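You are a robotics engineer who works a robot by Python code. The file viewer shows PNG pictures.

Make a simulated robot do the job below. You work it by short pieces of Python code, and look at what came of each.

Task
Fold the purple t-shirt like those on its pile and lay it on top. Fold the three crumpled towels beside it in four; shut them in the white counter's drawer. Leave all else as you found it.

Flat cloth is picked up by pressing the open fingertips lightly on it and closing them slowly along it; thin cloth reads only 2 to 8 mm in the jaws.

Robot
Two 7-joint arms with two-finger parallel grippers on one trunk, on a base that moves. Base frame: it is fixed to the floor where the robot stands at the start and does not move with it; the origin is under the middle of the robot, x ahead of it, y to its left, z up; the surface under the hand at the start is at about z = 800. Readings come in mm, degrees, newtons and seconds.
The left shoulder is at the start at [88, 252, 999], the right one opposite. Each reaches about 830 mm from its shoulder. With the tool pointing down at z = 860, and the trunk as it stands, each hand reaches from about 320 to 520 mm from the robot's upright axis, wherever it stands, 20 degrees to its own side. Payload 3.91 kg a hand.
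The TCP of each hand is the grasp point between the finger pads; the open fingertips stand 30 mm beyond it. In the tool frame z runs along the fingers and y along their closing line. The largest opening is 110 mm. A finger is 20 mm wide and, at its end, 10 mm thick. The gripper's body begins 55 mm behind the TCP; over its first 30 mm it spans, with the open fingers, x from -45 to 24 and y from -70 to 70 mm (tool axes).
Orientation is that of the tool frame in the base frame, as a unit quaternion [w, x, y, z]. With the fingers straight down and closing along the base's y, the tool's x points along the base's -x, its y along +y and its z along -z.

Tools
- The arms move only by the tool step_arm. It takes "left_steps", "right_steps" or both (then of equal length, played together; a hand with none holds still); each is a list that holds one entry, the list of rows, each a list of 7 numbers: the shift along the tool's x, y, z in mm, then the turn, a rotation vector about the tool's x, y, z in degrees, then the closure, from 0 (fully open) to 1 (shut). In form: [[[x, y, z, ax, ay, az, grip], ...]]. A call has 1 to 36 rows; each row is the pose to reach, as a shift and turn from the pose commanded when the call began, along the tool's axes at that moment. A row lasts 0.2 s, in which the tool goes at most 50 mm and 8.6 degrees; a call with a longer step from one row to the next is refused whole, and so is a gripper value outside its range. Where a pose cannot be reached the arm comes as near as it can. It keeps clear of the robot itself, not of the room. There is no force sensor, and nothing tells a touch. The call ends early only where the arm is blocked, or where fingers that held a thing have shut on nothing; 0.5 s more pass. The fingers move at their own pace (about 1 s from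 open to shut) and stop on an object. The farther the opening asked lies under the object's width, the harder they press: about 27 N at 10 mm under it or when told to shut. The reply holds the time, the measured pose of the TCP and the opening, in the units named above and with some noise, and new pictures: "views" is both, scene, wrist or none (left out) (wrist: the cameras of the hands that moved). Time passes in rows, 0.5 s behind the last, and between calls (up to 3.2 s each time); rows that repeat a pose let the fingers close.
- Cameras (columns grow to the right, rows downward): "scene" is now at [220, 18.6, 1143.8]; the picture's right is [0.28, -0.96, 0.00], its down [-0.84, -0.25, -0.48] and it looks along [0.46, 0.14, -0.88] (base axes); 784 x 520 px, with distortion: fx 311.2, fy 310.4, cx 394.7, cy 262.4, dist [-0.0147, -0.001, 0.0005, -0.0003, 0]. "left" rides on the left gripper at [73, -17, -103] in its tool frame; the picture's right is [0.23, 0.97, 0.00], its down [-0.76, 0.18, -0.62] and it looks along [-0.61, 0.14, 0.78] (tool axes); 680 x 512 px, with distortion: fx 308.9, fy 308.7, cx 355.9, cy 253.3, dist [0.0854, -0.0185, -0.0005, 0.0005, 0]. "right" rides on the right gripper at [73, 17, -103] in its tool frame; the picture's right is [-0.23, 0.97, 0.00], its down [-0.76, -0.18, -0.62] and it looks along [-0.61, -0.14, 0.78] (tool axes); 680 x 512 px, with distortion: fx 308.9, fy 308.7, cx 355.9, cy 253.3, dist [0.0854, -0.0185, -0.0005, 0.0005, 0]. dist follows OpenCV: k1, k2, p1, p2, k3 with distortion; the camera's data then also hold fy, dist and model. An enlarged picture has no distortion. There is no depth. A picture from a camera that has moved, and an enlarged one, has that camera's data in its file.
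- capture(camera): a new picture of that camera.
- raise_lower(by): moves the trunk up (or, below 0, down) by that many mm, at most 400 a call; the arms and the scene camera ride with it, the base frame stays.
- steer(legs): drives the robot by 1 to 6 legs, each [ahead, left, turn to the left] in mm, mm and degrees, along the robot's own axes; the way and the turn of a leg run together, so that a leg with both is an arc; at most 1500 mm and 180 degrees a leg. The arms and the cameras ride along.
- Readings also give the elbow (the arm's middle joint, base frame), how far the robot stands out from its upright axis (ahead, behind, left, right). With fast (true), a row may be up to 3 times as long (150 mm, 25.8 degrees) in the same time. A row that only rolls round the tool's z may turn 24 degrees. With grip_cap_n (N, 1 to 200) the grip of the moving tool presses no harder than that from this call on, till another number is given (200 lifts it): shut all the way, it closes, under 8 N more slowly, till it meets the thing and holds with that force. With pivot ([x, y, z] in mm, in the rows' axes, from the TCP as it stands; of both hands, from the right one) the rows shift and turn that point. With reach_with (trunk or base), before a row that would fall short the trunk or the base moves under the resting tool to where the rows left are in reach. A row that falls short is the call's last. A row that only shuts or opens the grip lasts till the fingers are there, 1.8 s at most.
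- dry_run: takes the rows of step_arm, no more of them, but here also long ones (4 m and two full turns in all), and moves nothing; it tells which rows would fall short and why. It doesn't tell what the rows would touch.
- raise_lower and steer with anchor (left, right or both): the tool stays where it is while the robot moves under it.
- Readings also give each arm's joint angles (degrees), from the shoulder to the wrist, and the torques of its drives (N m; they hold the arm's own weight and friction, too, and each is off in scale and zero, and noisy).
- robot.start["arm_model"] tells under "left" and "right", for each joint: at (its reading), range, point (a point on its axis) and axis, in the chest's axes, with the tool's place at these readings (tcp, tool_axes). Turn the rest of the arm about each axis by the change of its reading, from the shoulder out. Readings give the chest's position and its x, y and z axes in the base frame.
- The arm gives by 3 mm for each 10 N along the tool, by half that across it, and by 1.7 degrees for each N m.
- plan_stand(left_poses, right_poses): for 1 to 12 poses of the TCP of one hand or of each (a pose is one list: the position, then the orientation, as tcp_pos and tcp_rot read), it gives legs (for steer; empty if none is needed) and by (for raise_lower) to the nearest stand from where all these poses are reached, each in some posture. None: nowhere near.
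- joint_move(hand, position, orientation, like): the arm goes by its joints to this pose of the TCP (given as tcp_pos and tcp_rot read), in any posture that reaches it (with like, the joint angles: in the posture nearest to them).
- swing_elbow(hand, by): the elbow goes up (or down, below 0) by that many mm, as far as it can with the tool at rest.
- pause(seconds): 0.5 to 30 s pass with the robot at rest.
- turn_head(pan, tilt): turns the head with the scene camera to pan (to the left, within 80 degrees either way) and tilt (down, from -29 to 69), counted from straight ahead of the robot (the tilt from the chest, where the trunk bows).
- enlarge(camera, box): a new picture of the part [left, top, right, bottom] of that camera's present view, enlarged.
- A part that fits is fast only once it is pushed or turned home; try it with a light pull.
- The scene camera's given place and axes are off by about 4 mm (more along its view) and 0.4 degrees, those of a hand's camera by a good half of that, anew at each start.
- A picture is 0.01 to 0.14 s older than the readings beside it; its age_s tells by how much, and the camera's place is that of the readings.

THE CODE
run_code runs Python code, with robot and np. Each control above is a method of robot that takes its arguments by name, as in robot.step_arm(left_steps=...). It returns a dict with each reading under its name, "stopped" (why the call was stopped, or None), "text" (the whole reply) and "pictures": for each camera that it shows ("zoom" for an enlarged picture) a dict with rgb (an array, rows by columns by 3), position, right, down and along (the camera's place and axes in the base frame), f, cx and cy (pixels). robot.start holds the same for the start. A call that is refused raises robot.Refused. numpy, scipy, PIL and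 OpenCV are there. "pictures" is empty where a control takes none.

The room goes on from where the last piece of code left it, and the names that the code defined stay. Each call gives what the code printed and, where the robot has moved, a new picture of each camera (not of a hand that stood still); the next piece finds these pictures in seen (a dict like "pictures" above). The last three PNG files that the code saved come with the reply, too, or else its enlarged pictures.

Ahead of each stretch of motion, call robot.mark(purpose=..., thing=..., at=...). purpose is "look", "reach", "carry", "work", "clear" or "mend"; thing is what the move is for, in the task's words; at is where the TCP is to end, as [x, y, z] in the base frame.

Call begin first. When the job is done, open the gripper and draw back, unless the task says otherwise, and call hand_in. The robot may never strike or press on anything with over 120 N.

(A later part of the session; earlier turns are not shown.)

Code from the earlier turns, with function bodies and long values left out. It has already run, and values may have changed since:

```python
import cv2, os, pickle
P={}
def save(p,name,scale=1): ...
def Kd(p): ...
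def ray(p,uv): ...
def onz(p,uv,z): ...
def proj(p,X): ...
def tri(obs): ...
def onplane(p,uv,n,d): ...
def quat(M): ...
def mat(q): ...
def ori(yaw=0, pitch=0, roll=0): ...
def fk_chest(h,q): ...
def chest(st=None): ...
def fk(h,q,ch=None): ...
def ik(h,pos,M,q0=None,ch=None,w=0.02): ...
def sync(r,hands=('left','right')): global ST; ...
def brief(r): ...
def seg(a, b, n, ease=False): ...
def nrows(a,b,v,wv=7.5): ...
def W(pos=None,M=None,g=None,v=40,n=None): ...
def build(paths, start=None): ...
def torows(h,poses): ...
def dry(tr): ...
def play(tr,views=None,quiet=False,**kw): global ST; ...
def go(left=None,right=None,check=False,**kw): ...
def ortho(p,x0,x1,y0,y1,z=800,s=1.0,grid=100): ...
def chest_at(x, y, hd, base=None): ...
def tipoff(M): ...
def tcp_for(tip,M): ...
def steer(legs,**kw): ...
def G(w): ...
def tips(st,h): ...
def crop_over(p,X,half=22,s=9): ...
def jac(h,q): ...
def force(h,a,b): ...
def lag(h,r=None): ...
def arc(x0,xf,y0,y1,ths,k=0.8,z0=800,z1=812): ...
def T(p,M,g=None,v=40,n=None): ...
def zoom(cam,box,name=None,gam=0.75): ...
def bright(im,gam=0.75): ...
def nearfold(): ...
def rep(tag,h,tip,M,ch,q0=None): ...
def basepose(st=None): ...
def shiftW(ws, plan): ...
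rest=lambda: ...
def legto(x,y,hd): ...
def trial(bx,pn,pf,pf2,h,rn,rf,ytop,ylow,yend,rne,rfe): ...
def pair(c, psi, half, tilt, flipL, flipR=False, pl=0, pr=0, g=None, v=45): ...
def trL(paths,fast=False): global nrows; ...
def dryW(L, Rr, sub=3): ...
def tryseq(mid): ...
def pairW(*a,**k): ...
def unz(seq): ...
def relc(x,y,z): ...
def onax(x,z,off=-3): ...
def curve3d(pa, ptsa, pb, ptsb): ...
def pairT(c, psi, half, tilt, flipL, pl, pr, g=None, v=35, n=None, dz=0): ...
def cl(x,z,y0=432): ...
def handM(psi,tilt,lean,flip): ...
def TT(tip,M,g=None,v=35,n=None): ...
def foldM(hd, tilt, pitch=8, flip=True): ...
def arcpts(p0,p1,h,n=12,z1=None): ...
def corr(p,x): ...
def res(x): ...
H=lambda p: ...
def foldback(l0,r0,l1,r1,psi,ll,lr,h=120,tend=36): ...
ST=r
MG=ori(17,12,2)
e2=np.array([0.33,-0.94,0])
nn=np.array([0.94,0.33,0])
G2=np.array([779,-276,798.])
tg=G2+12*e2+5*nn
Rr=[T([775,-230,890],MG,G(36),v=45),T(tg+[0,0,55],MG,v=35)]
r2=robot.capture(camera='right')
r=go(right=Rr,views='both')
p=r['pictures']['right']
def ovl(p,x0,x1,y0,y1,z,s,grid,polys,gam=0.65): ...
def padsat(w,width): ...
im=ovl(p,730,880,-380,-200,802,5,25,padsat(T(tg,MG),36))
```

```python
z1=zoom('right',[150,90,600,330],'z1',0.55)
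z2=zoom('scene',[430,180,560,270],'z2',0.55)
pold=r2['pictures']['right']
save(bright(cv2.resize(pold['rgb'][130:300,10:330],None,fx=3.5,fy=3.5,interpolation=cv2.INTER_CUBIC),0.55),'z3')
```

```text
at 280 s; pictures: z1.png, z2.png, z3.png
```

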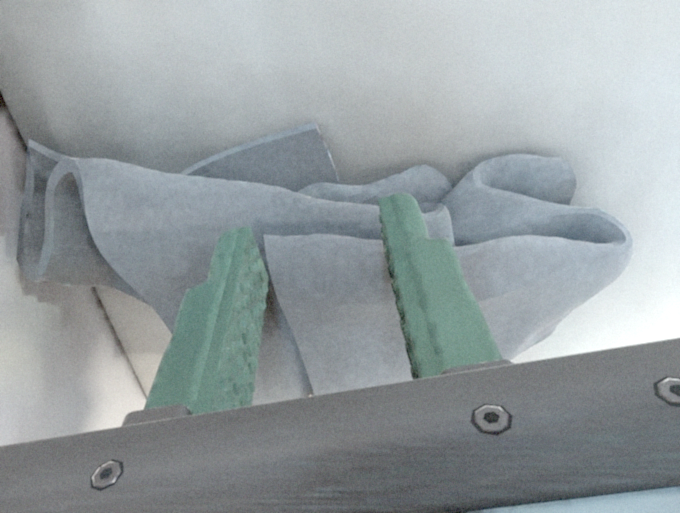

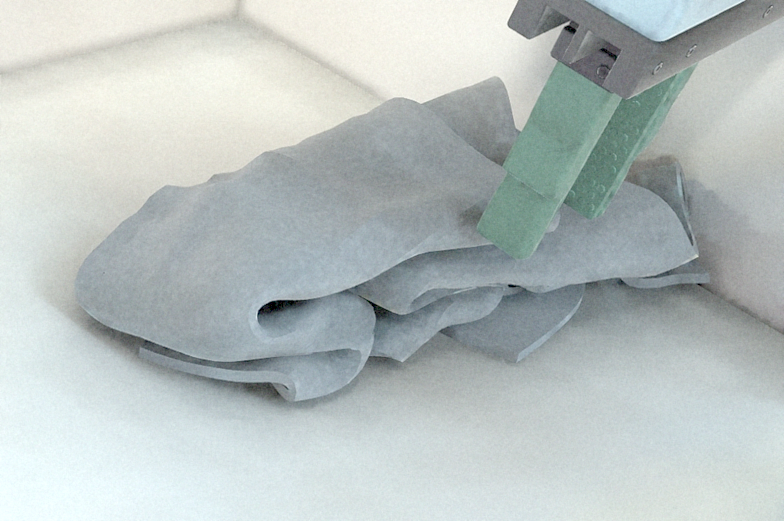

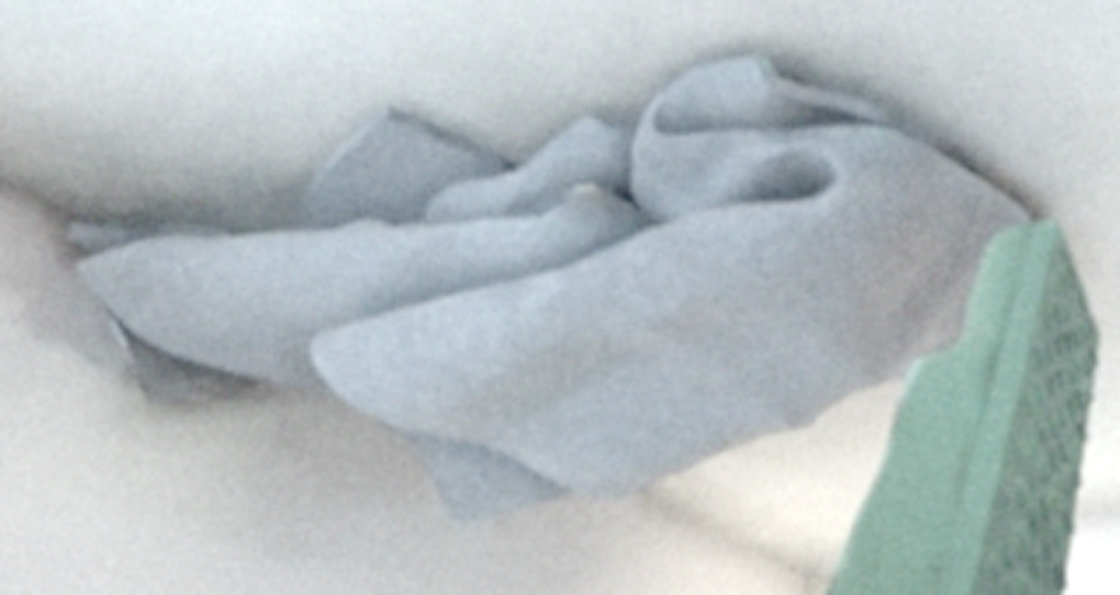

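```python
def z3uv(u,v): return (10+(u+0.5)/3.5-0.5,130+(v+0.5)/3.5-0.5)
print('corner',tri([(z1,(318,124)),(H(z2),(517,360)),(pold,z3uv(390,110))]))
print('corner2',tri([(z1,(318,124)),(pold,z3uv(390,110))]))
print('fold end',tri([(z1,(300,190)),(pold,z3uv(428,215))]))
print('ovh tip',tri([(z1,(447,207)),(pold,z3uv(585,186))]))
print('ovh R',tri([(z1,(75,158)),(pold,z3uv(78,267))]))
print('top',tri([(z1,(265,236)),(pold,z3uv(313,350))]))
print(z1['position'])
for uv in [(185,172),(240,181),(300,190),(350,200)]:
    print([onz(z1,uv,z).round(1) for z in (805,815,825)])
```

```text
corner (array([ 783.1, -277.4,  802.2]), [1.1, 2.9, 3.8])
corner2 (array([ 782.7, -278. ,  800.1]), [2.3, 2.3])
fold end (array([ 802.3, -284.4,  814.5]), [1.2, 1.2])
ovh tip (array([ 798.2, -231.6,  826.2]), [3.2, 3.2])
ovh R (array([ 782.6, -356.3,  827.8]), [1.6, 1.6])
top (array([ 795.2, -297.9,  854.8]), [2.0, 2.0])
[ 697.7 -300.5  970. ]
[array([[ 803.2, -327.1,  805. ]]), array([[ 796.8, -325.5,  815. ]]), array([[ 790.4, -323.9,  825. ]])]
[array([[ 806.6, -306.7,  805. ]]), array([[ 800. , -306.3,  815. ]]), array([[ 793.4, -306. ,  825. ]])]
[array([[ 810.3, -283.2,  805. ]]), array([[ 803.5, -284.2,  815. ]]), array([[ 796.6, -285.3,  825. ]])]
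[array([[ 814.7, -262.4,  805. ]]), array([[ 807.6, -264.7,  815. ]]), array([[ 800.5, -267. ,  825. ]])]
at 280 s; pictures: none, as the robot has not moved
```

```python
C=np.array([784,-278.5,798.]);e1=np.array([0.9,0.43,0]);e2=np.array([0.43,-0.9,0])
MG2=ori(25,22,2)
tg2=C+7*e2+3*e1
w=T(tg2,MG2)
print(np.round(padsat(w,30),1))
im=ovl(P['right'],730,880,-380,-200,802,5,25,padsat(w,30))
save(im,'o')
```

```text
[[[ 796.2 -297.   797.5]
  [ 800.6 -306.   797.2]
  [ 817.4 -298.2  804.7]
  [ 813.  -289.2  805. ]]

 [[ 783.2 -270.   798.5]
  [ 778.9 -261.   798.8]
  [ 795.7 -253.2  806.3]
  [ 800.  -262.2  806. ]]]
at 280 s; pictures: o.png
```

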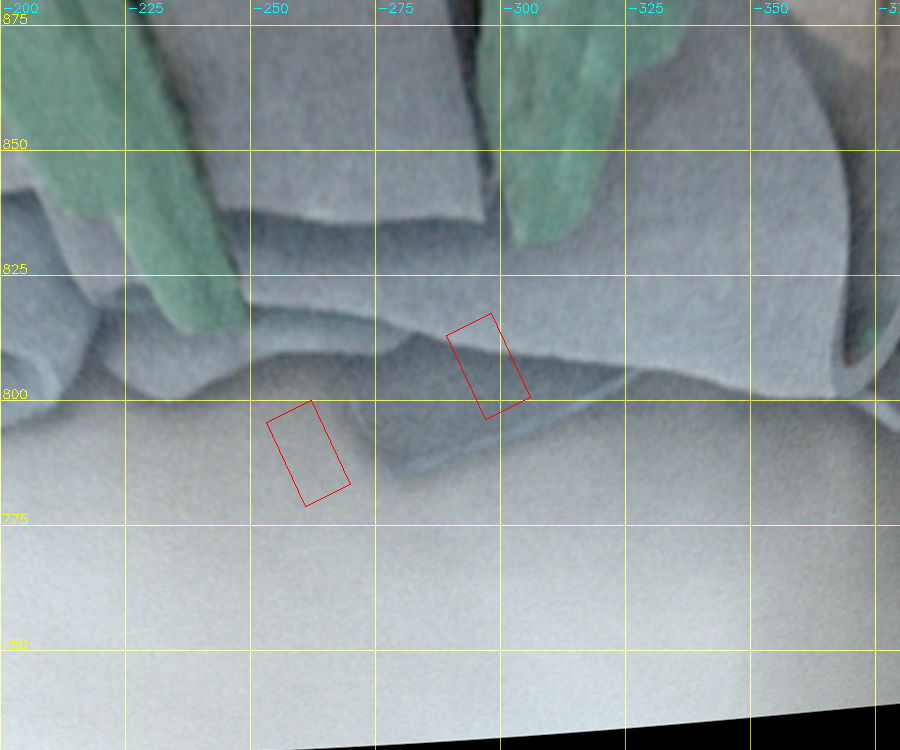

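```python
tg2=C+6*e2+2*e1
ax=MG2[:,2]
Rr=[T(tg2-42*ax-6*e1,MG2,G(30),v=30),T(tg2-12*ax-3*e1,MG2,v=20),T(tg2,MG2,v=12),W(g=1,n=6),W(n=2)]
go(right=Rr,check=True)
q=rep('g','right',tg2,MG2,chest())
robot.mark(purpose='reach',thing='grey towel',at=[float(v) for v in tcp_for(tg2,MG2)])
r=go(right=Rr,views='both');print(lag('right'))
z1=zoom('right',[200,90,550,330],'z1',0.55)
z2=zoom('scene',[430,180,560,270],'z2',0.55)
```

```text
14 rows; dry: every row is in reach
g right [ 135.   64. -106.   69.  107.  -65.  -23.] err 0 0 elbow [ 418. -320. 1032.]
t 284.8 stopped: None base [140.6, 211.3, 1.8] chest [213.4, 212.2, 1023.3]
  left [637.0, 468.3, 960.1] w 40.6 q [140.7, 48.5, -86.3, 105.1, 104.0, -102.0, -31.1] el [447.8, 700.8, 1078.9] tq [15.29, -1.42, 8.22, -1.69, -0.11, 0.02, -0.03]
  right [786.9, -285.4, 831.2] w 0.0 q [133.5, 64.4, -104.1, 68.8, 105.7, -65.0, -22.4] el [416.9, -321.0, 1029.1] tq [15.31, -0.95, 7.08, -1.69, -0.03, -0.48, -0.04]
(array([-0.1, -0.6,  1.7]), array([-0. , -0.3, -0.1]))
at 285 s; pictures: scene, right, z1.png, z2.png
```

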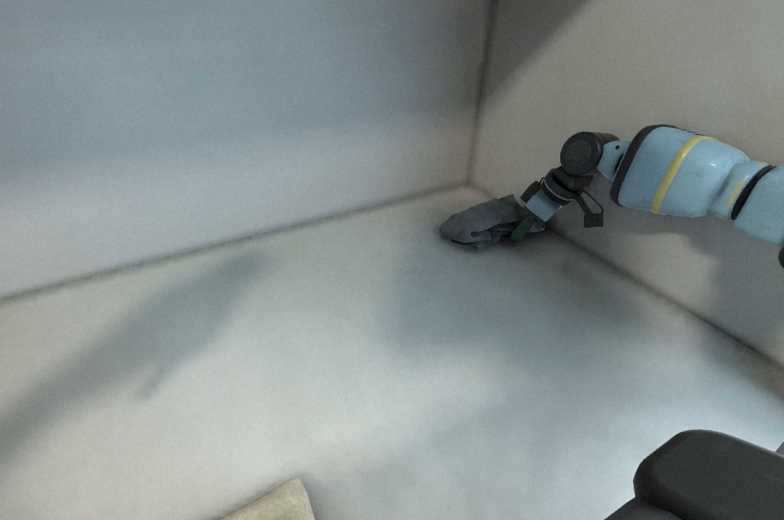

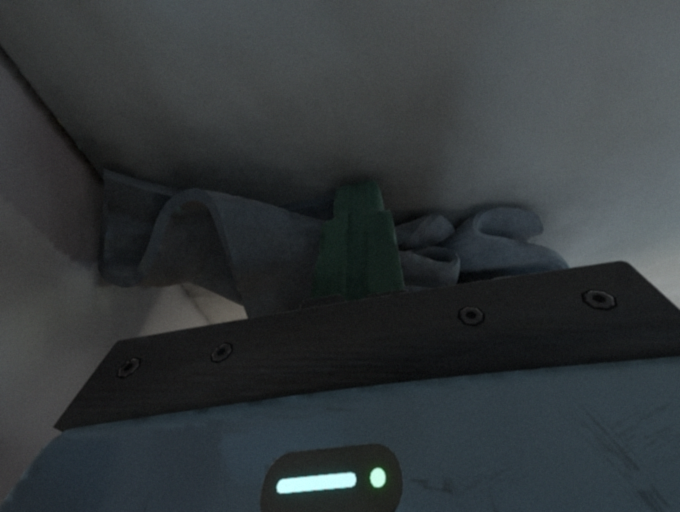

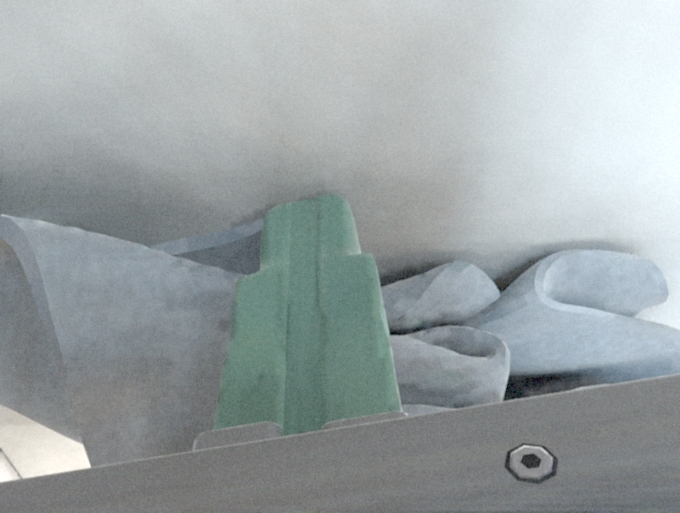

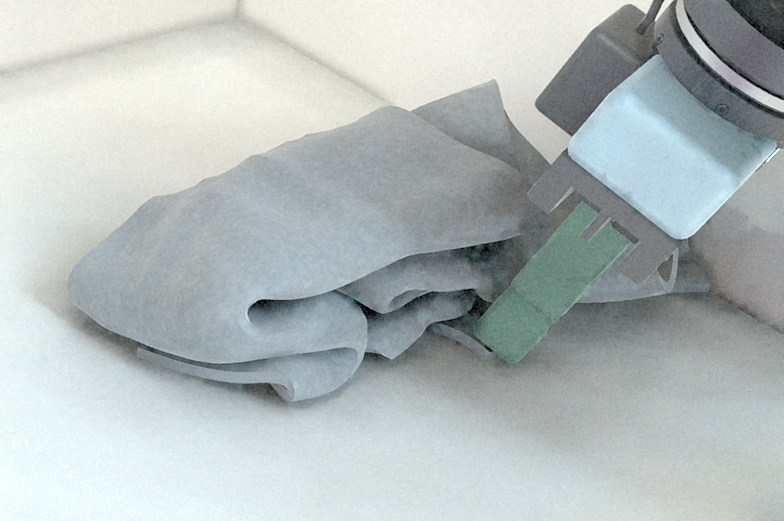

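```python
for yaw,pit,rol in [(17,12,2),(10,8,0),(5,8,-5),(10,5,-8),(0,10,0)]:
    rep(str((yaw,pit,rol)),'right',[808,-286,843],ori(yaw,pit,rol),chest())
MG3=ori(8,10,-3)
Rr=[T(tg2-30*ax-8*e1,MG2,v=25),T([778,-286,872],MG3,G(42),v=30),T([800,-286,885],MG3,v=25)]
go(right=Rr,check=True)
```

```text
(17, 12, 2) right [ 138.   52. -106.   52.  105.  -79.  -17.] err 0 0 elbow [ 469. -277. 1054.]
(10, 8, 0) right [ 139.   49. -108.   50.  103.  -82.   -9.] err 0 0 elbow [ 480. -265. 1058.]
(5, 8, -5) right [ 140.   50. -111.   55.   98.  -80.    1.] err 0 0 elbow [ 477. -267. 1064.]
(10, 5, -8) right [ 140.   47. -112.   53.   97.  -82.   -4.] err 0 0 elbow [ 485. -257. 1065.]
(0, 10, 0) right [ 140.   51. -109.   54.  101.  -79.    3.] err 0 0 elbow [ 471. -273. 1060.]
7 rows; dry: every row is in reach
at 285 s; pictures: scene
```

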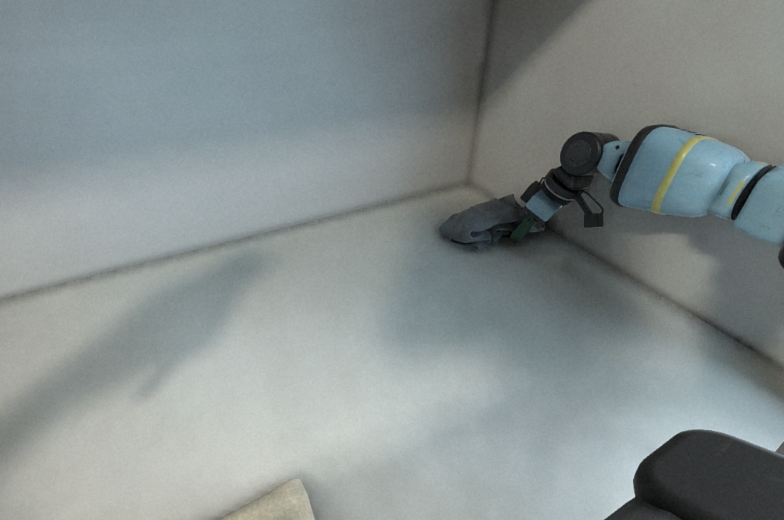

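```python
Ma=ori(18,13,-1)
Rr=[T([772,-284,815],Ma,v=20),T([772,-284,868],MG3,G(42),v=30),T([798,-286,885],MG3,v=25)]
def elbows(h,paths):
    tr=build({h:paths})[h];q=np.array(ST[h+'_joint angles']);out=[]
    for p,M,g in tr:
        q,e,a=ik(h,p,M,q0=q,ch=chest());out.append(np.r_[fk(h,q,chest())[2][3],e].round())
    return np.array(out)
print(elbows('right',Rr))
go(right=Rr,check=True)
```

```text
[[ 421. -318. 1037.    0.]
 [ 425. -314. 1045.    0.]
 [ 430. -309. 1057.    0.]
 [ 435. -303. 1069.    0.]
 [ 448. -292. 1072.    0.]
 [ 461. -280. 1076.    0.]]
6 rows; dry: every row is in reach
at 285 s; pictures: scene
```

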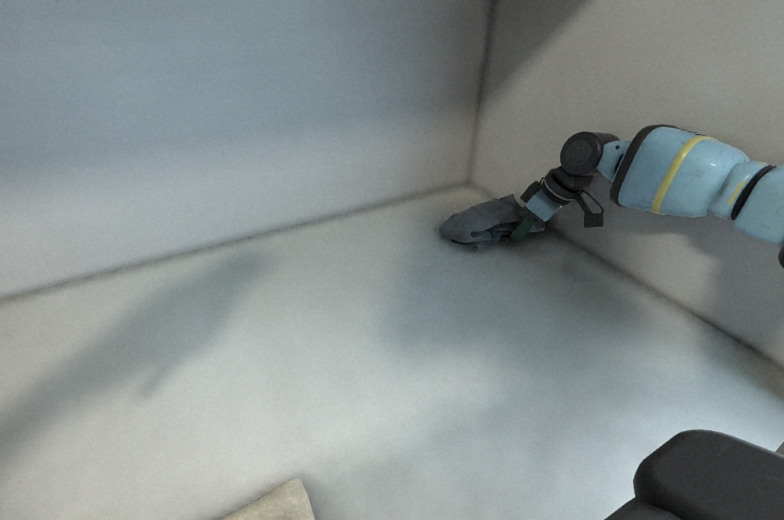

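```python
robot.mark(purpose='mend',thing='grey towel',at=[805,-286,875])
r=go(right=Rr,views='both')
z1=zoom('right',[150,90,600,330],'z1',0.55)
z2=zoom('scene',[430,180,560,270],'z2',0.55)
P['right']=r['pictures']['right']
im=ovl(P['right'],740,900,-380,-200,852,5,25,padsat(T([808,-286,843],MG3),42))
save(im,'o')
```

```text
t 286.6 stopped: None base [140.6, 211.3, 1.8] chest [213.6, 211.9, 1023.0]
  left [637.1, 468.0, 960.1] w 40.6 q [140.7, 48.5, -86.3, 105.1, 104.0, -102.0, -31.1] el [447.8, 700.8, 1078.9] tq [15.11, -1.13, 8.36, -1.96, -0.09, 0.01, -0.03]
  right [802.1, -283.7, 915.4] w 42.2 q [144.2, 52.9, -107.9, 58.1, 98.7, -83.7, -2.0] el [461.0, -280.0, 1076.0] tq [19.3, -2.46, 7.13, -2.3, -0.3, -0.26, -0.01]
at 287 s; pictures: scene, right, z1.png, z2.png, o.png
```

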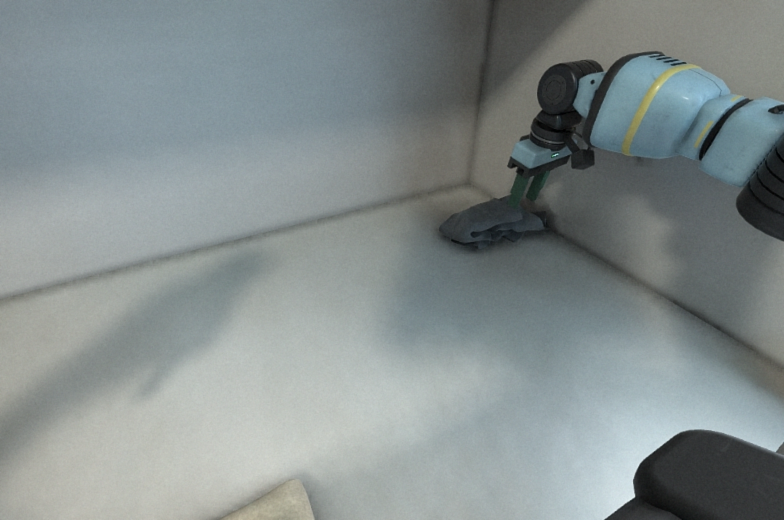

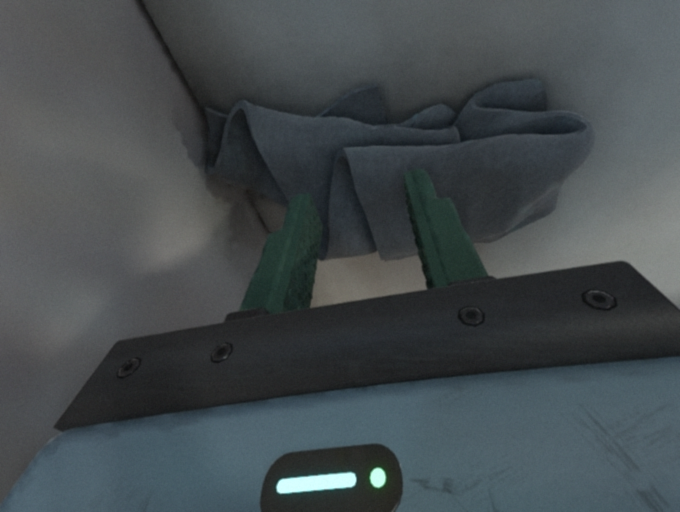

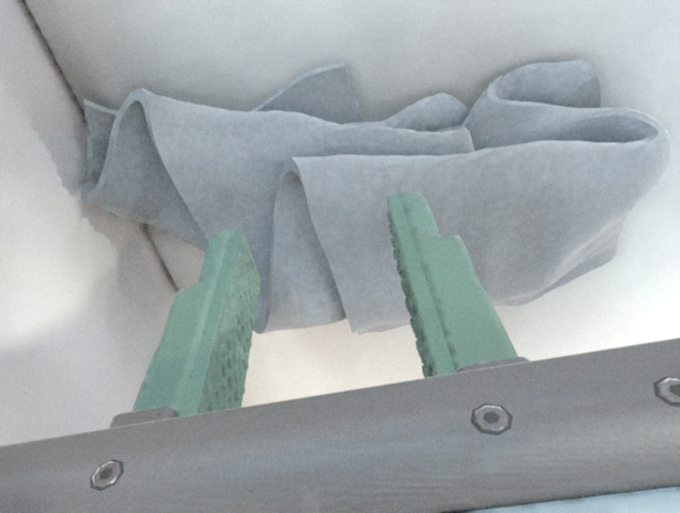

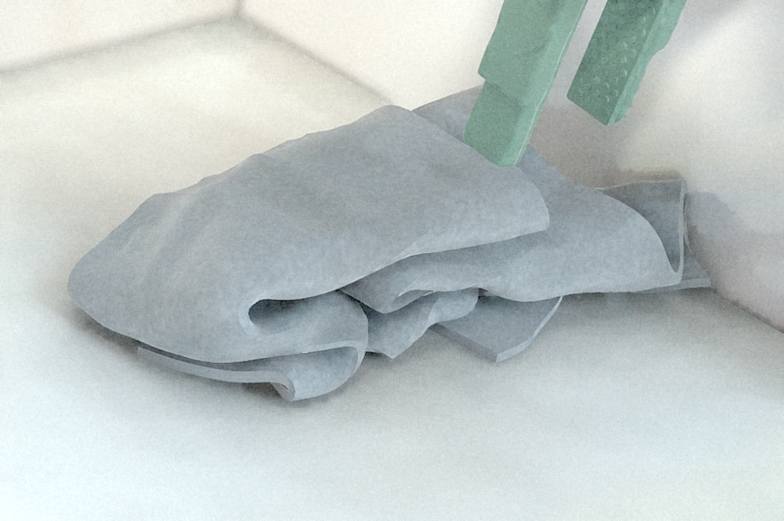

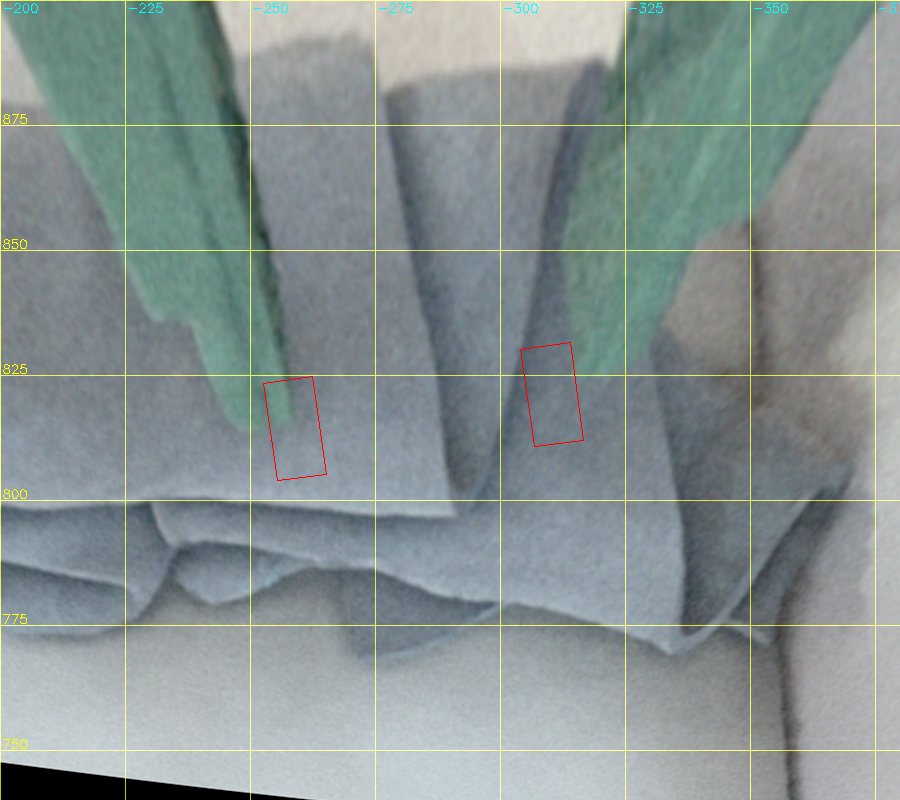

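```python
z4=zoom('right',[320,200,440,290],'z4',0.5)
z5=zoom('scene',[465,188,530,231],'z5',0.5)
print(tri([(z1,(357,333)),(H(z2),(392,105))]))
print(tri([(z1,(293,158)),(H(z2),(549,226))]))
print(tri([(z1,(345,64)),(H(z2),(498,356))]))
```

```text
(array([ 872.5, -272. ,  869.1]), [0.1, 0.1])
(array([ 799.3, -290.9,  849.6]), [0.7, 0.7])
(array([ 787.3, -270.4,  805.5]), [1.0, 1.0])
at 287 s; pictures: z4.png, z5.png
```

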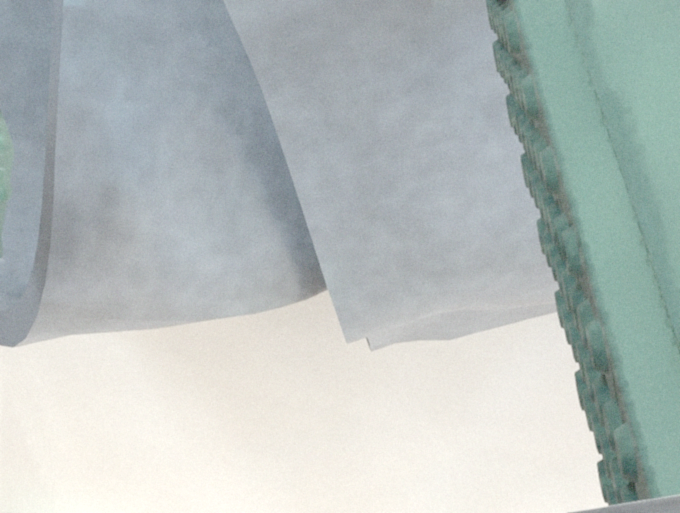

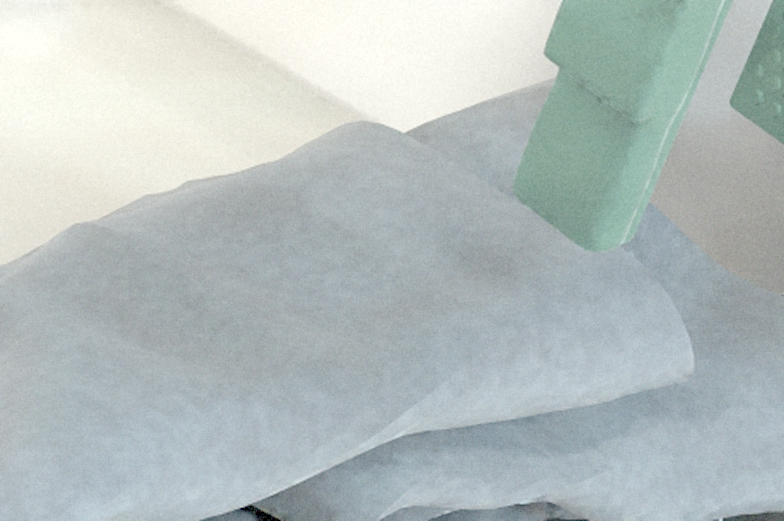

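```python
print(curve3d(z1,[(300,180),(315,230),(330,275),(345,310)],H(z2),[(549,226),(547,200),(530,178),(500,160),(460,140),(420,117),(395,105)]))
print(curve3d(z1,[(276,200),(273,250),(268,300),(262,328)],H(z2),[(640,215),(600,195),(560,170),(530,145),(500,110),(490,80)]))
MG4=ori(12,17,-2)
tg4=np.array([843,-264,846.])
rep('g','right',tg4,MG4,chest())
Rr=[T(tg4+[-6,0,36],MG4,v=30),T(tg4,MG4,v=15),W(g=1,n=6),W(n=2)]
print(elbows('right',Rr)[[0,-1]]);go(right=Rr,check=True)
im=ovl(P['right'],740,900,-380,-200,862,5,25,padsat(T(tg4,MG4),42))
save(im,'o')
```

```text
[[ 8.017e+02 -2.889e+02  8.586e+02  5.000e-01]
 [ 8.182e+02 -2.853e+02  8.651e+02  1.700e+00]
 [ 8.389e+02 -2.814e+02  8.669e+02  1.000e+00]
 [ 8.576e+02 -2.766e+02  8.686e+02  5.000e-01]]
[[ 8.027e+02 -2.968e+02  8.676e+02  6.000e-01]
 [ 8.256e+02 -3.016e+02  8.656e+02  1.600e+00]
 [ 8.500e+02 -3.074e+02  8.675e+02  7.000e-01]
 [ 8.631e+02 -3.119e+02  8.710e+02  8.000e-01]]
g right [ 138.   50. -106.   54.  100.  -73.   -6.] err 0 0 elbow [ 479. -267. 1055.]
[[ 467. -274. 1074.    0.]
 [ 479. -267. 1055.    0.]]
13 rows; dry: every row is in reach
at 287 s; pictures: scene, o.png
```

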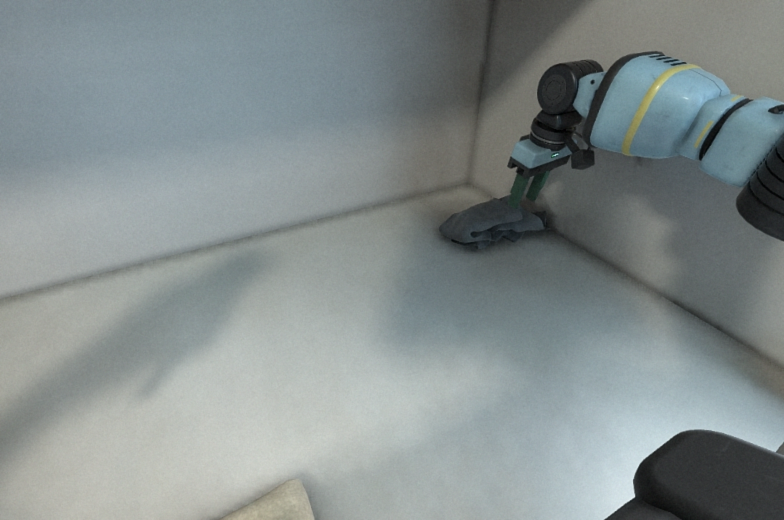

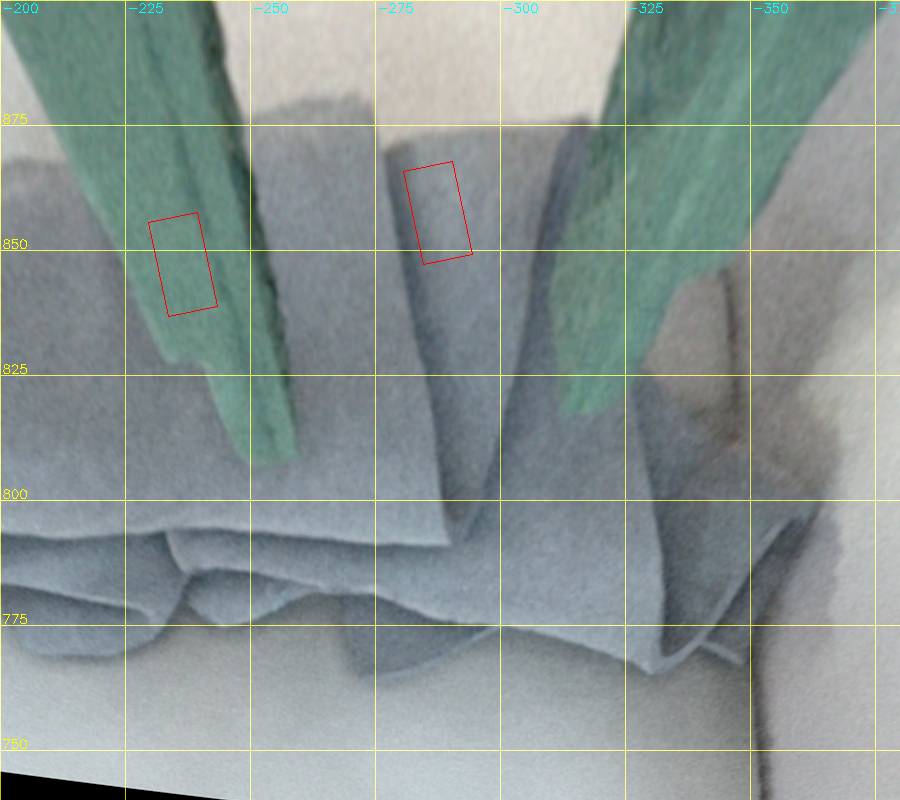

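```python
tg4=np.array([845,-257,847.])
Rr=[T(tg4+[-6,0,35],MG4,v=30),T(tg4,MG4,v=15),W(g=1,n=6),W(n=2)]
robot.mark(purpose='reach',thing='grey towel',at=[float(v) for v in tcp_for(tg4,MG4)])
r=go(right=Rr,views='both');print(lag('right'))
z1=zoom('right',[150,90,600,330],'z1',0.55)
z2=zoom('scene',[430,180,560,270],'z2',0.55)
```

```text
t 309.7 stopped: None base [140.6, 211.3, 1.8] chest [213.5, 212.1, 1023.6]
  left [637.2, 468.2, 960.0] w 40.6 q [140.6, 48.5, -86.3, 105.1, 104.0, -102.0, -31.1] el [447.8, 700.8, 1078.9] tq [15.25, -1.16, 8.47, -1.72, -0.08, 0.03, -0.03]
  right [844.9, -255.7, 878.4] w 0.0 q [137.8, 49.2, -106.1, 54.8, 100.1, -72.5, -5.4] el [481.0, -264.8, 1056.9] tq [20.22, -1.04, 7.08, -2.62, -0.16, -0.26, -0.06]
(array([-0.7,  0.1, -0.2]), array([-0.2,  0.1, -0. ]))
at 310 s; pictures: scene, right, z1.png, z2.png
```

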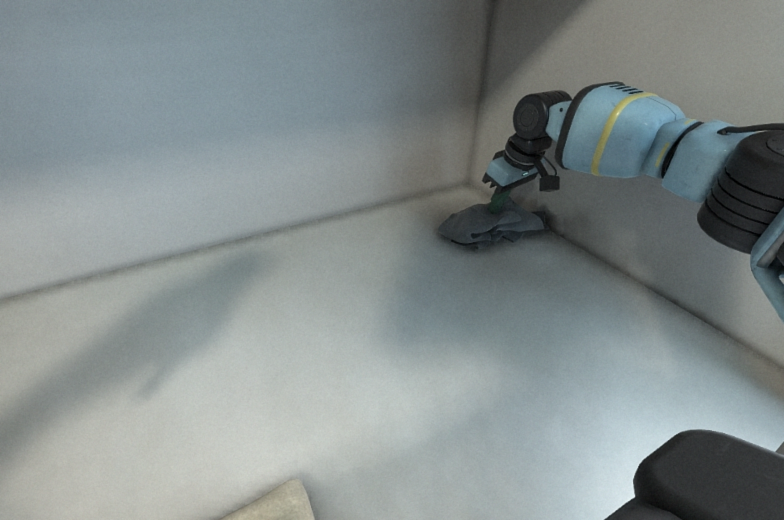

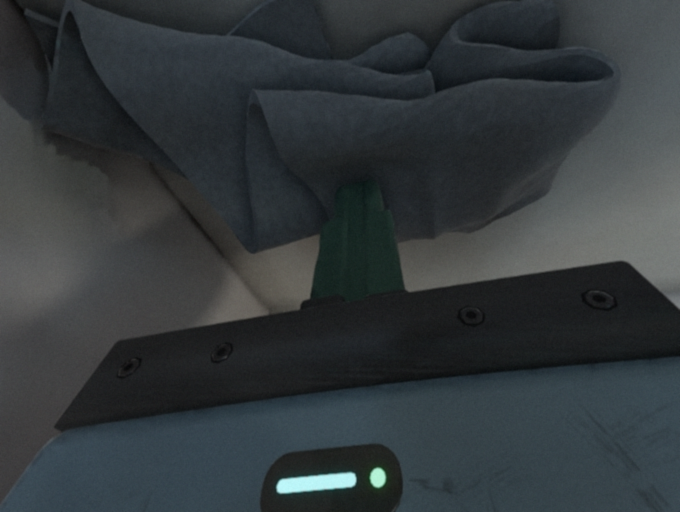

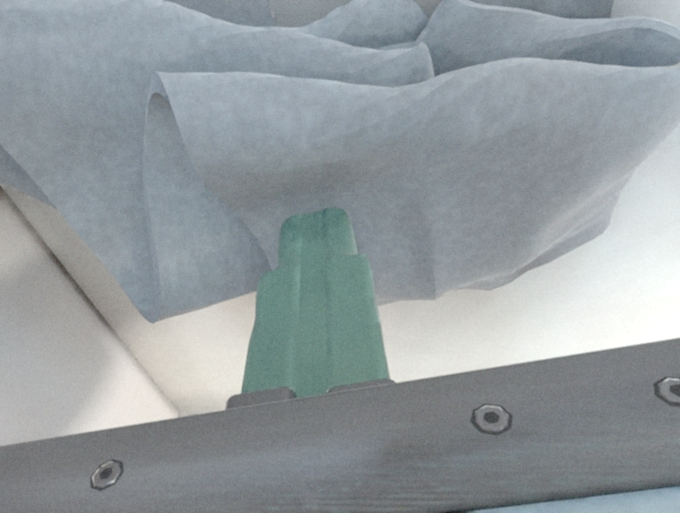

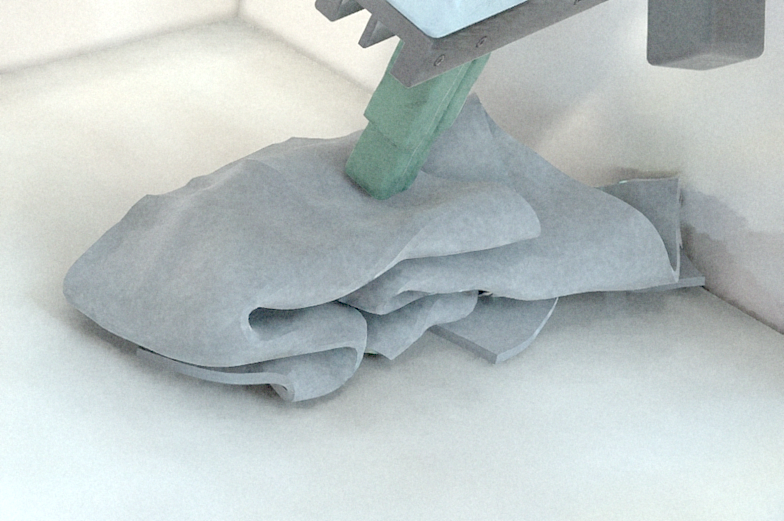

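```python
MG4=ori(12,15,-2)
tg5=np.array([843,-265,834.])
Rr=[T([843,-263,872],MG4,G(46),v=12,n=3),T(tg5,MG4,v=13)]
go(right=Rr,check=True)
robot.mark(purpose='mend',thing='grey towel',at=[float(v) for v in tcp_for(tg5,MG4)])
r=go(right=Rr,views='both');print(lag('right'))
z1=zoom('right',[150,60,600,330],'z1',0.55)
z2=zoom('scene',[430,180,560,270],'z2',0.55)
```

```text
6 rows; dry: every row is in reach
t 311.3 stopped: None base [140.6, 211.3, 1.8] chest [213.3, 212.1, 1024.1]
  left [637.0, 468.2, 960.0] w 40.6 q [140.6, 48.5, -86.3, 105.1, 104.0, -101.9, -31.1] el [447.1, 701.0, 1079.1] tq [15.04, -0.95, 8.31, -1.89, -0.13, 0.02, 0.0]
  right [844.7, -262.9, 865.5] w 45.8 q [136.5, 48.0, -107.1, 51.3, 101.7, -72.9, -7.8] el [485.9, -259.0, 1052.0] tq [18.99, -0.23, 6.3, -2.08, -0.21, -0.42, -0.06]
(array([ 0.1,  0.7, -0. ]), array([ 0.3, -0.1,  0. ]))
at 311 s; pictures: scene, right, z1.png, z2.png
```

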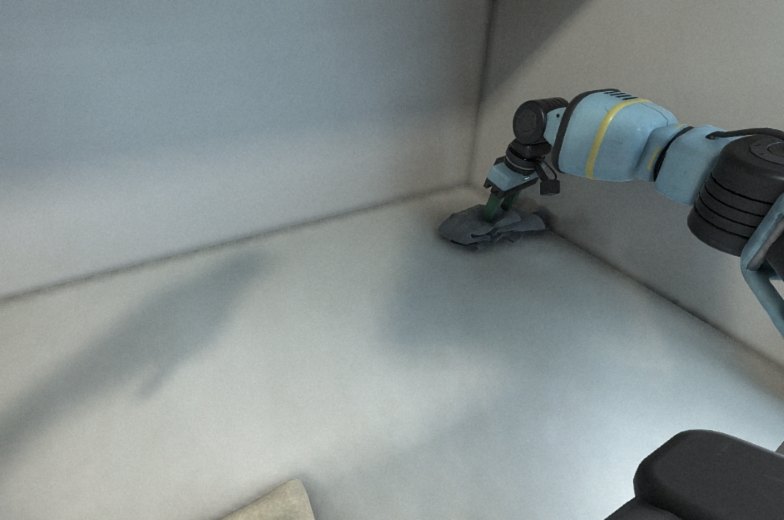

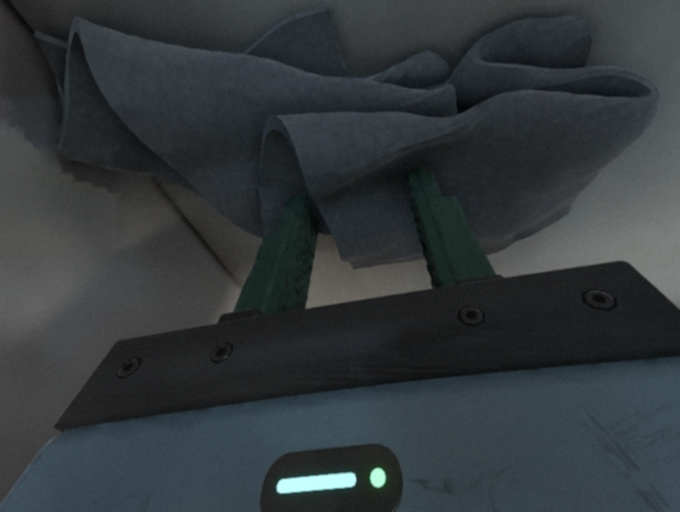

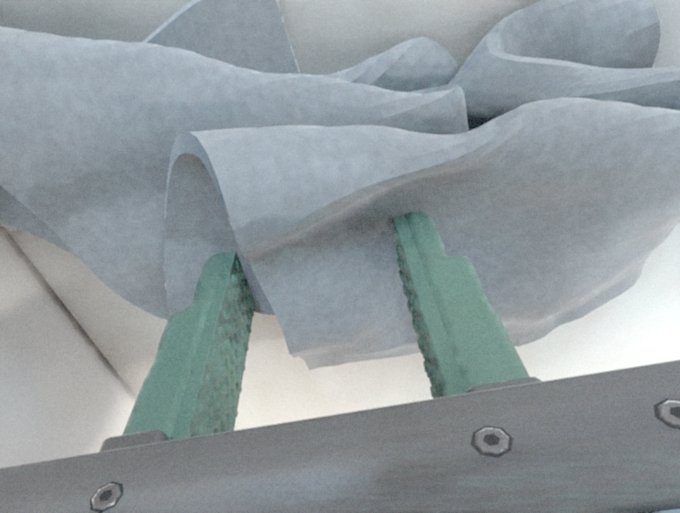

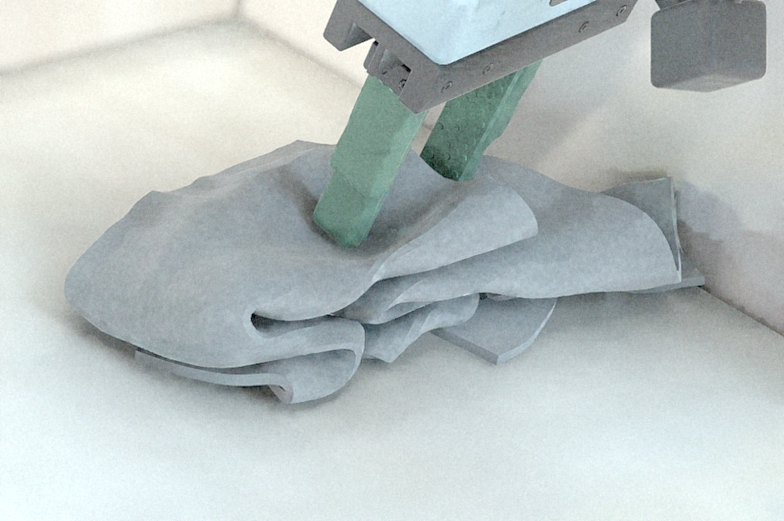

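```python
Rr=[T(tg5+[0,2,-5],MG4,1,n=6),W(n=2)]
r=go(right=Rr,views='both');print(lag('right'))
z1=zoom('right',[150,60,600,330],'z1',0.55)
z2=zoom('scene',[430,180,560,270],'z2',0.55)
```

```text
t 314.0 stopped: None base [140.6, 211.3, 1.8] chest [213.2, 212.3, 1024.1]
  left [637.0, 468.4, 960.0] w 40.6 q [140.6, 48.5, -86.3, 105.1, 104.0, -101.9, -31.1] el [447.1, 701.0, 1079.1] tq [15.12, -1.61, 8.75, -1.79, -0.04, 0.0, -0.01]
  right [844.1, -260.9, 862.1] w 13.4 q [136.2, 48.2, -107.0, 52.2, 101.3, -72.5, -7.2] el [485.9, -259.9, 1051.1] tq [18.53, 0.13, 5.61, -2.36, -0.34, -0.56, -0.07]
(array([-0.5,  0.7,  1.6]), array([ 0.2, -0.1, -0. ]))
at 314 s; pictures: scene, right, z1.png, z2.png
```

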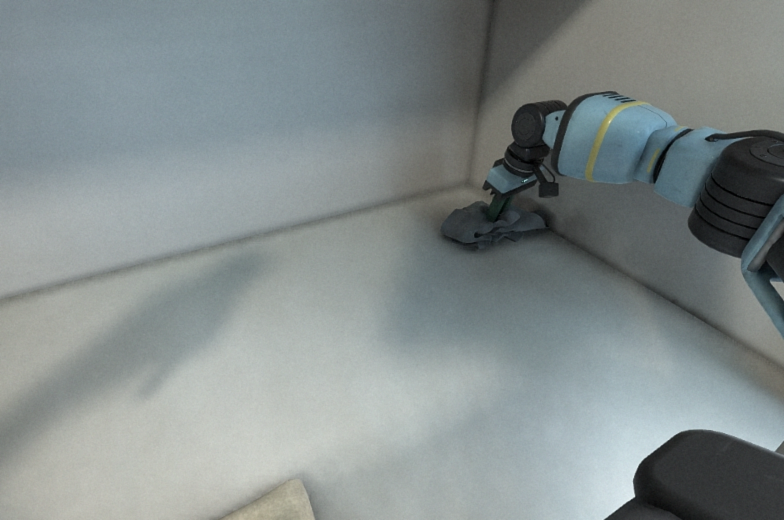

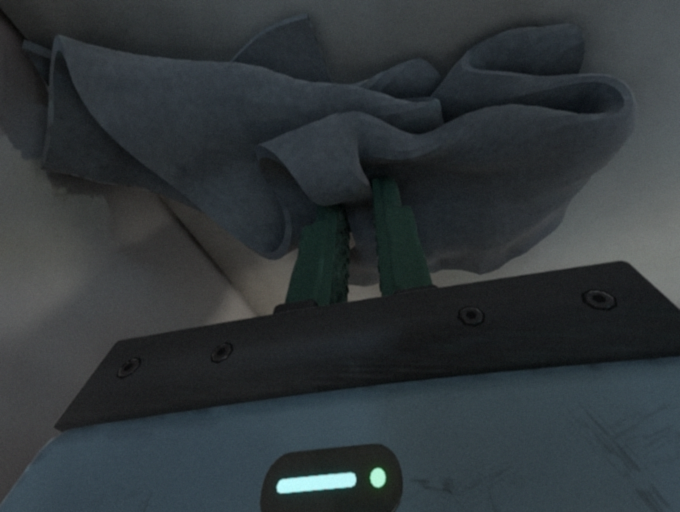

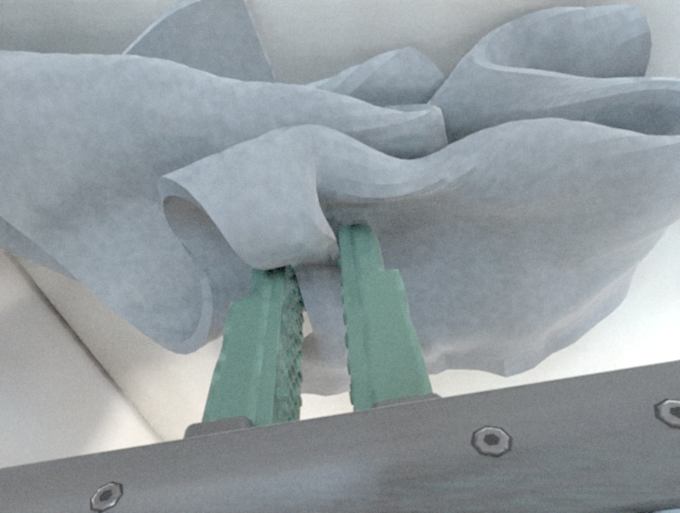

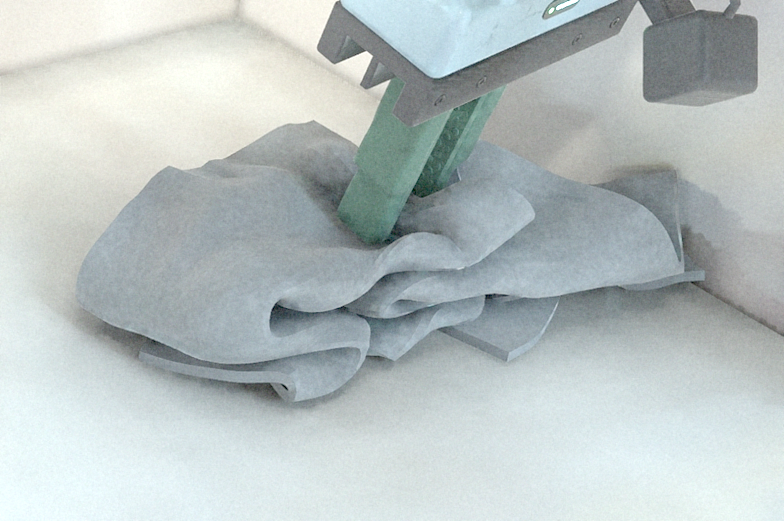

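```python
def trace(h,paths):
    tr=build({h:paths})[h];q=np.array(ST[h+'_joint angles']);out=[]
    for p,M,g in tr:
        q,e,a=ik(h,p,M,q0=q,ch=chest());pts=fk(h,q,chest())[2];out.append(np.r_[p,pts[3],pts[5],e].round())
    return np.array(out).astype(int)
Rr=[T([825,-235,900],ori(15,17,0),v=30),T([750,-110,1020],ori(28,24,-4),v=42),T([670,20,1140],ori(40,32,-8),v=42),T([650,60,1215],ori(45,38,-8),v=35)]
print(trace('right',Rr));go(right=Rr,check=True)
```

```text
[[ 838 -253  884  479 -265 1061  787 -260 1067    0]
 [ 832 -244  908  472 -270 1071  780 -255 1090    0]
 [ 826 -235  932  466 -273 1080  772 -249 1113    0]
 [ 810 -210  956  452 -284 1089  752 -226 1136    0]
 [ 794 -185  980  442 -290 1098  732 -203 1158    0]
 [ 778 -160 1003  434 -293 1106  712 -180 1180    0]
 [ 762 -135 1027  429 -293 1115  692 -157 1203    0]
 [ 746 -110 1051  426 -291 1125  672 -134 1225    0]
 [ 729  -84 1075  423 -289 1135  651 -112 1246    0]
 [ 713  -58 1099  422 -284 1147  630  -90 1267    0]
 [ 696  -33 1123  421 -277 1159  609  -68 1288    0]
 [ 679   -7 1147  421 -268 1173  589  -47 1309    0]
 [ 662   19 1170  426 -256 1183  568  -25 1330    0]
 [ 654   31 1195  430 -248 1189  558  -19 1351    0]
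 [ 647   43 1220  434 -239 1195  549  -14 1372    0]
 [ 640   56 1245  438 -228 1202  539   -8 1393    0]]
16 rows; dry: every row is in reach
at 314 s; pictures: scene
```

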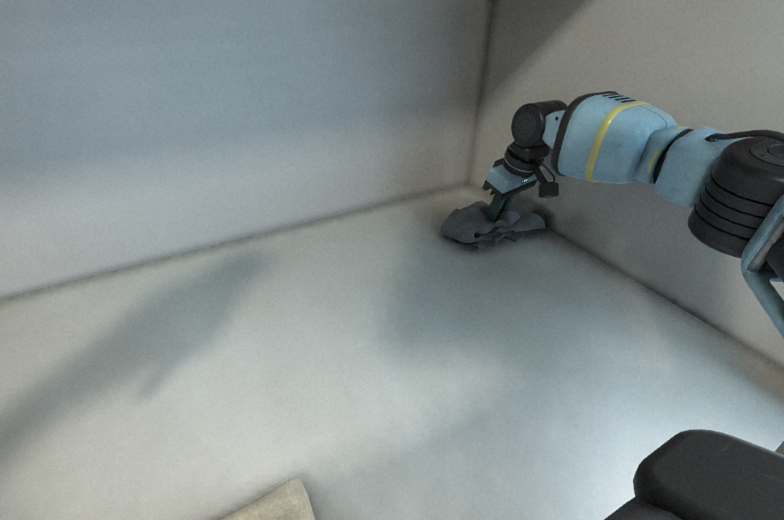

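```python
robot.mark(purpose='carry',thing='grey towel',at=[640,56,1245])
r=go(right=Rr,views='wrist')
r=robot.turn_head(pan=-15,tilt=22);ST=r;P['scene']=r['pictures']['scene']
z2=zoom('scene',[280,60,560,420],'z2',0.6)
```

```text
t 317.7 stopped: None base [140.6, 211.3, 1.8] chest [213.8, 211.9, 1023.5]
  left [637.3, 468.0, 959.9] w 40.6 q [140.7, 48.5, -86.3, 105.1, 104.0, -102.0, -31.1] el [448.0, 701.0, 1079.0] tq [15.32, -1.24, 8.27, -1.62, -0.1, 0.03, -0.02]
  right [639.7, 55.5, 1244.7] w 13.2 q [161.4, 39.1, -67.7, 92.4, 103.2, -98.1, 22.5] el [460.0, -221.2, 1184.1] tq [14.85, -1.46, 6.11, -4.22, -0.6, 0.14, -0.02]
at 319 s; pictures: scene, right, z2.png
```

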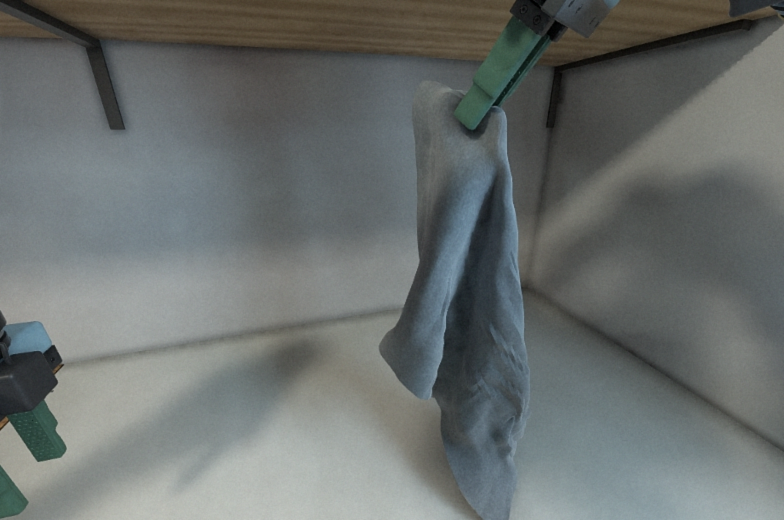

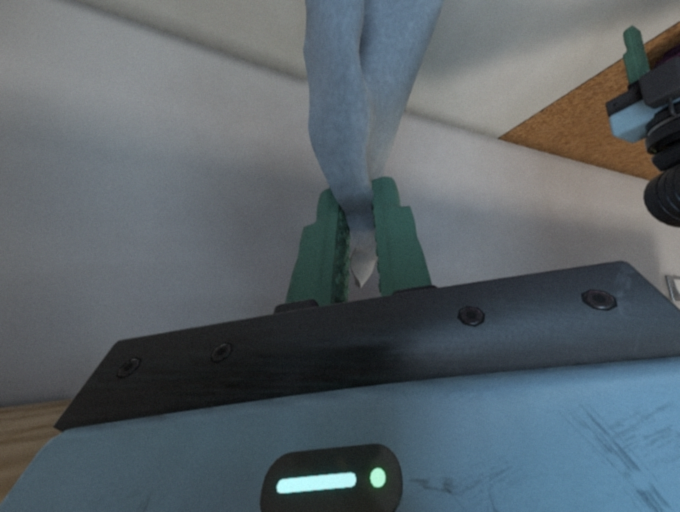

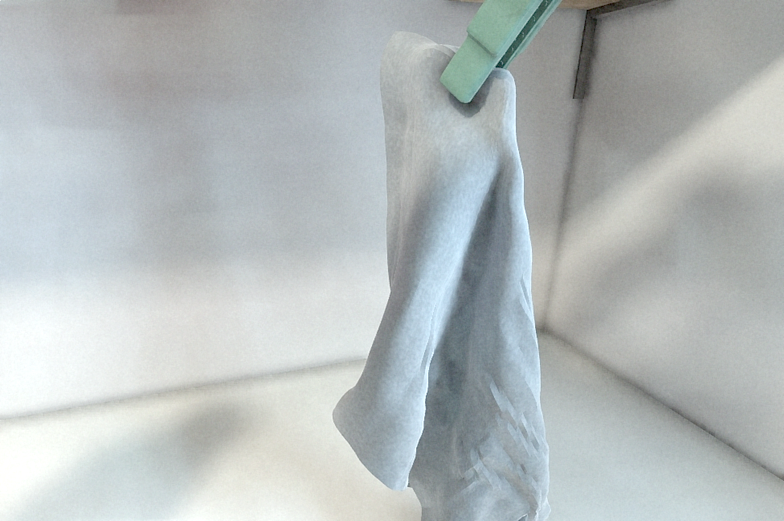

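```python
pa=P['scene']
r=robot.turn_head(pan=-18,tilt=36);ST=r;P['scene']=r['pictures']['scene']
z2=zoom('scene',[280,20,600,480],'z2',0.6)
pl=robot.capture(camera='left')['pictures']['left'];save(bright(pl['rgb'],0.7),'l')
```

```text
at 322 s; pictures: scene, z2.png, l.png
```

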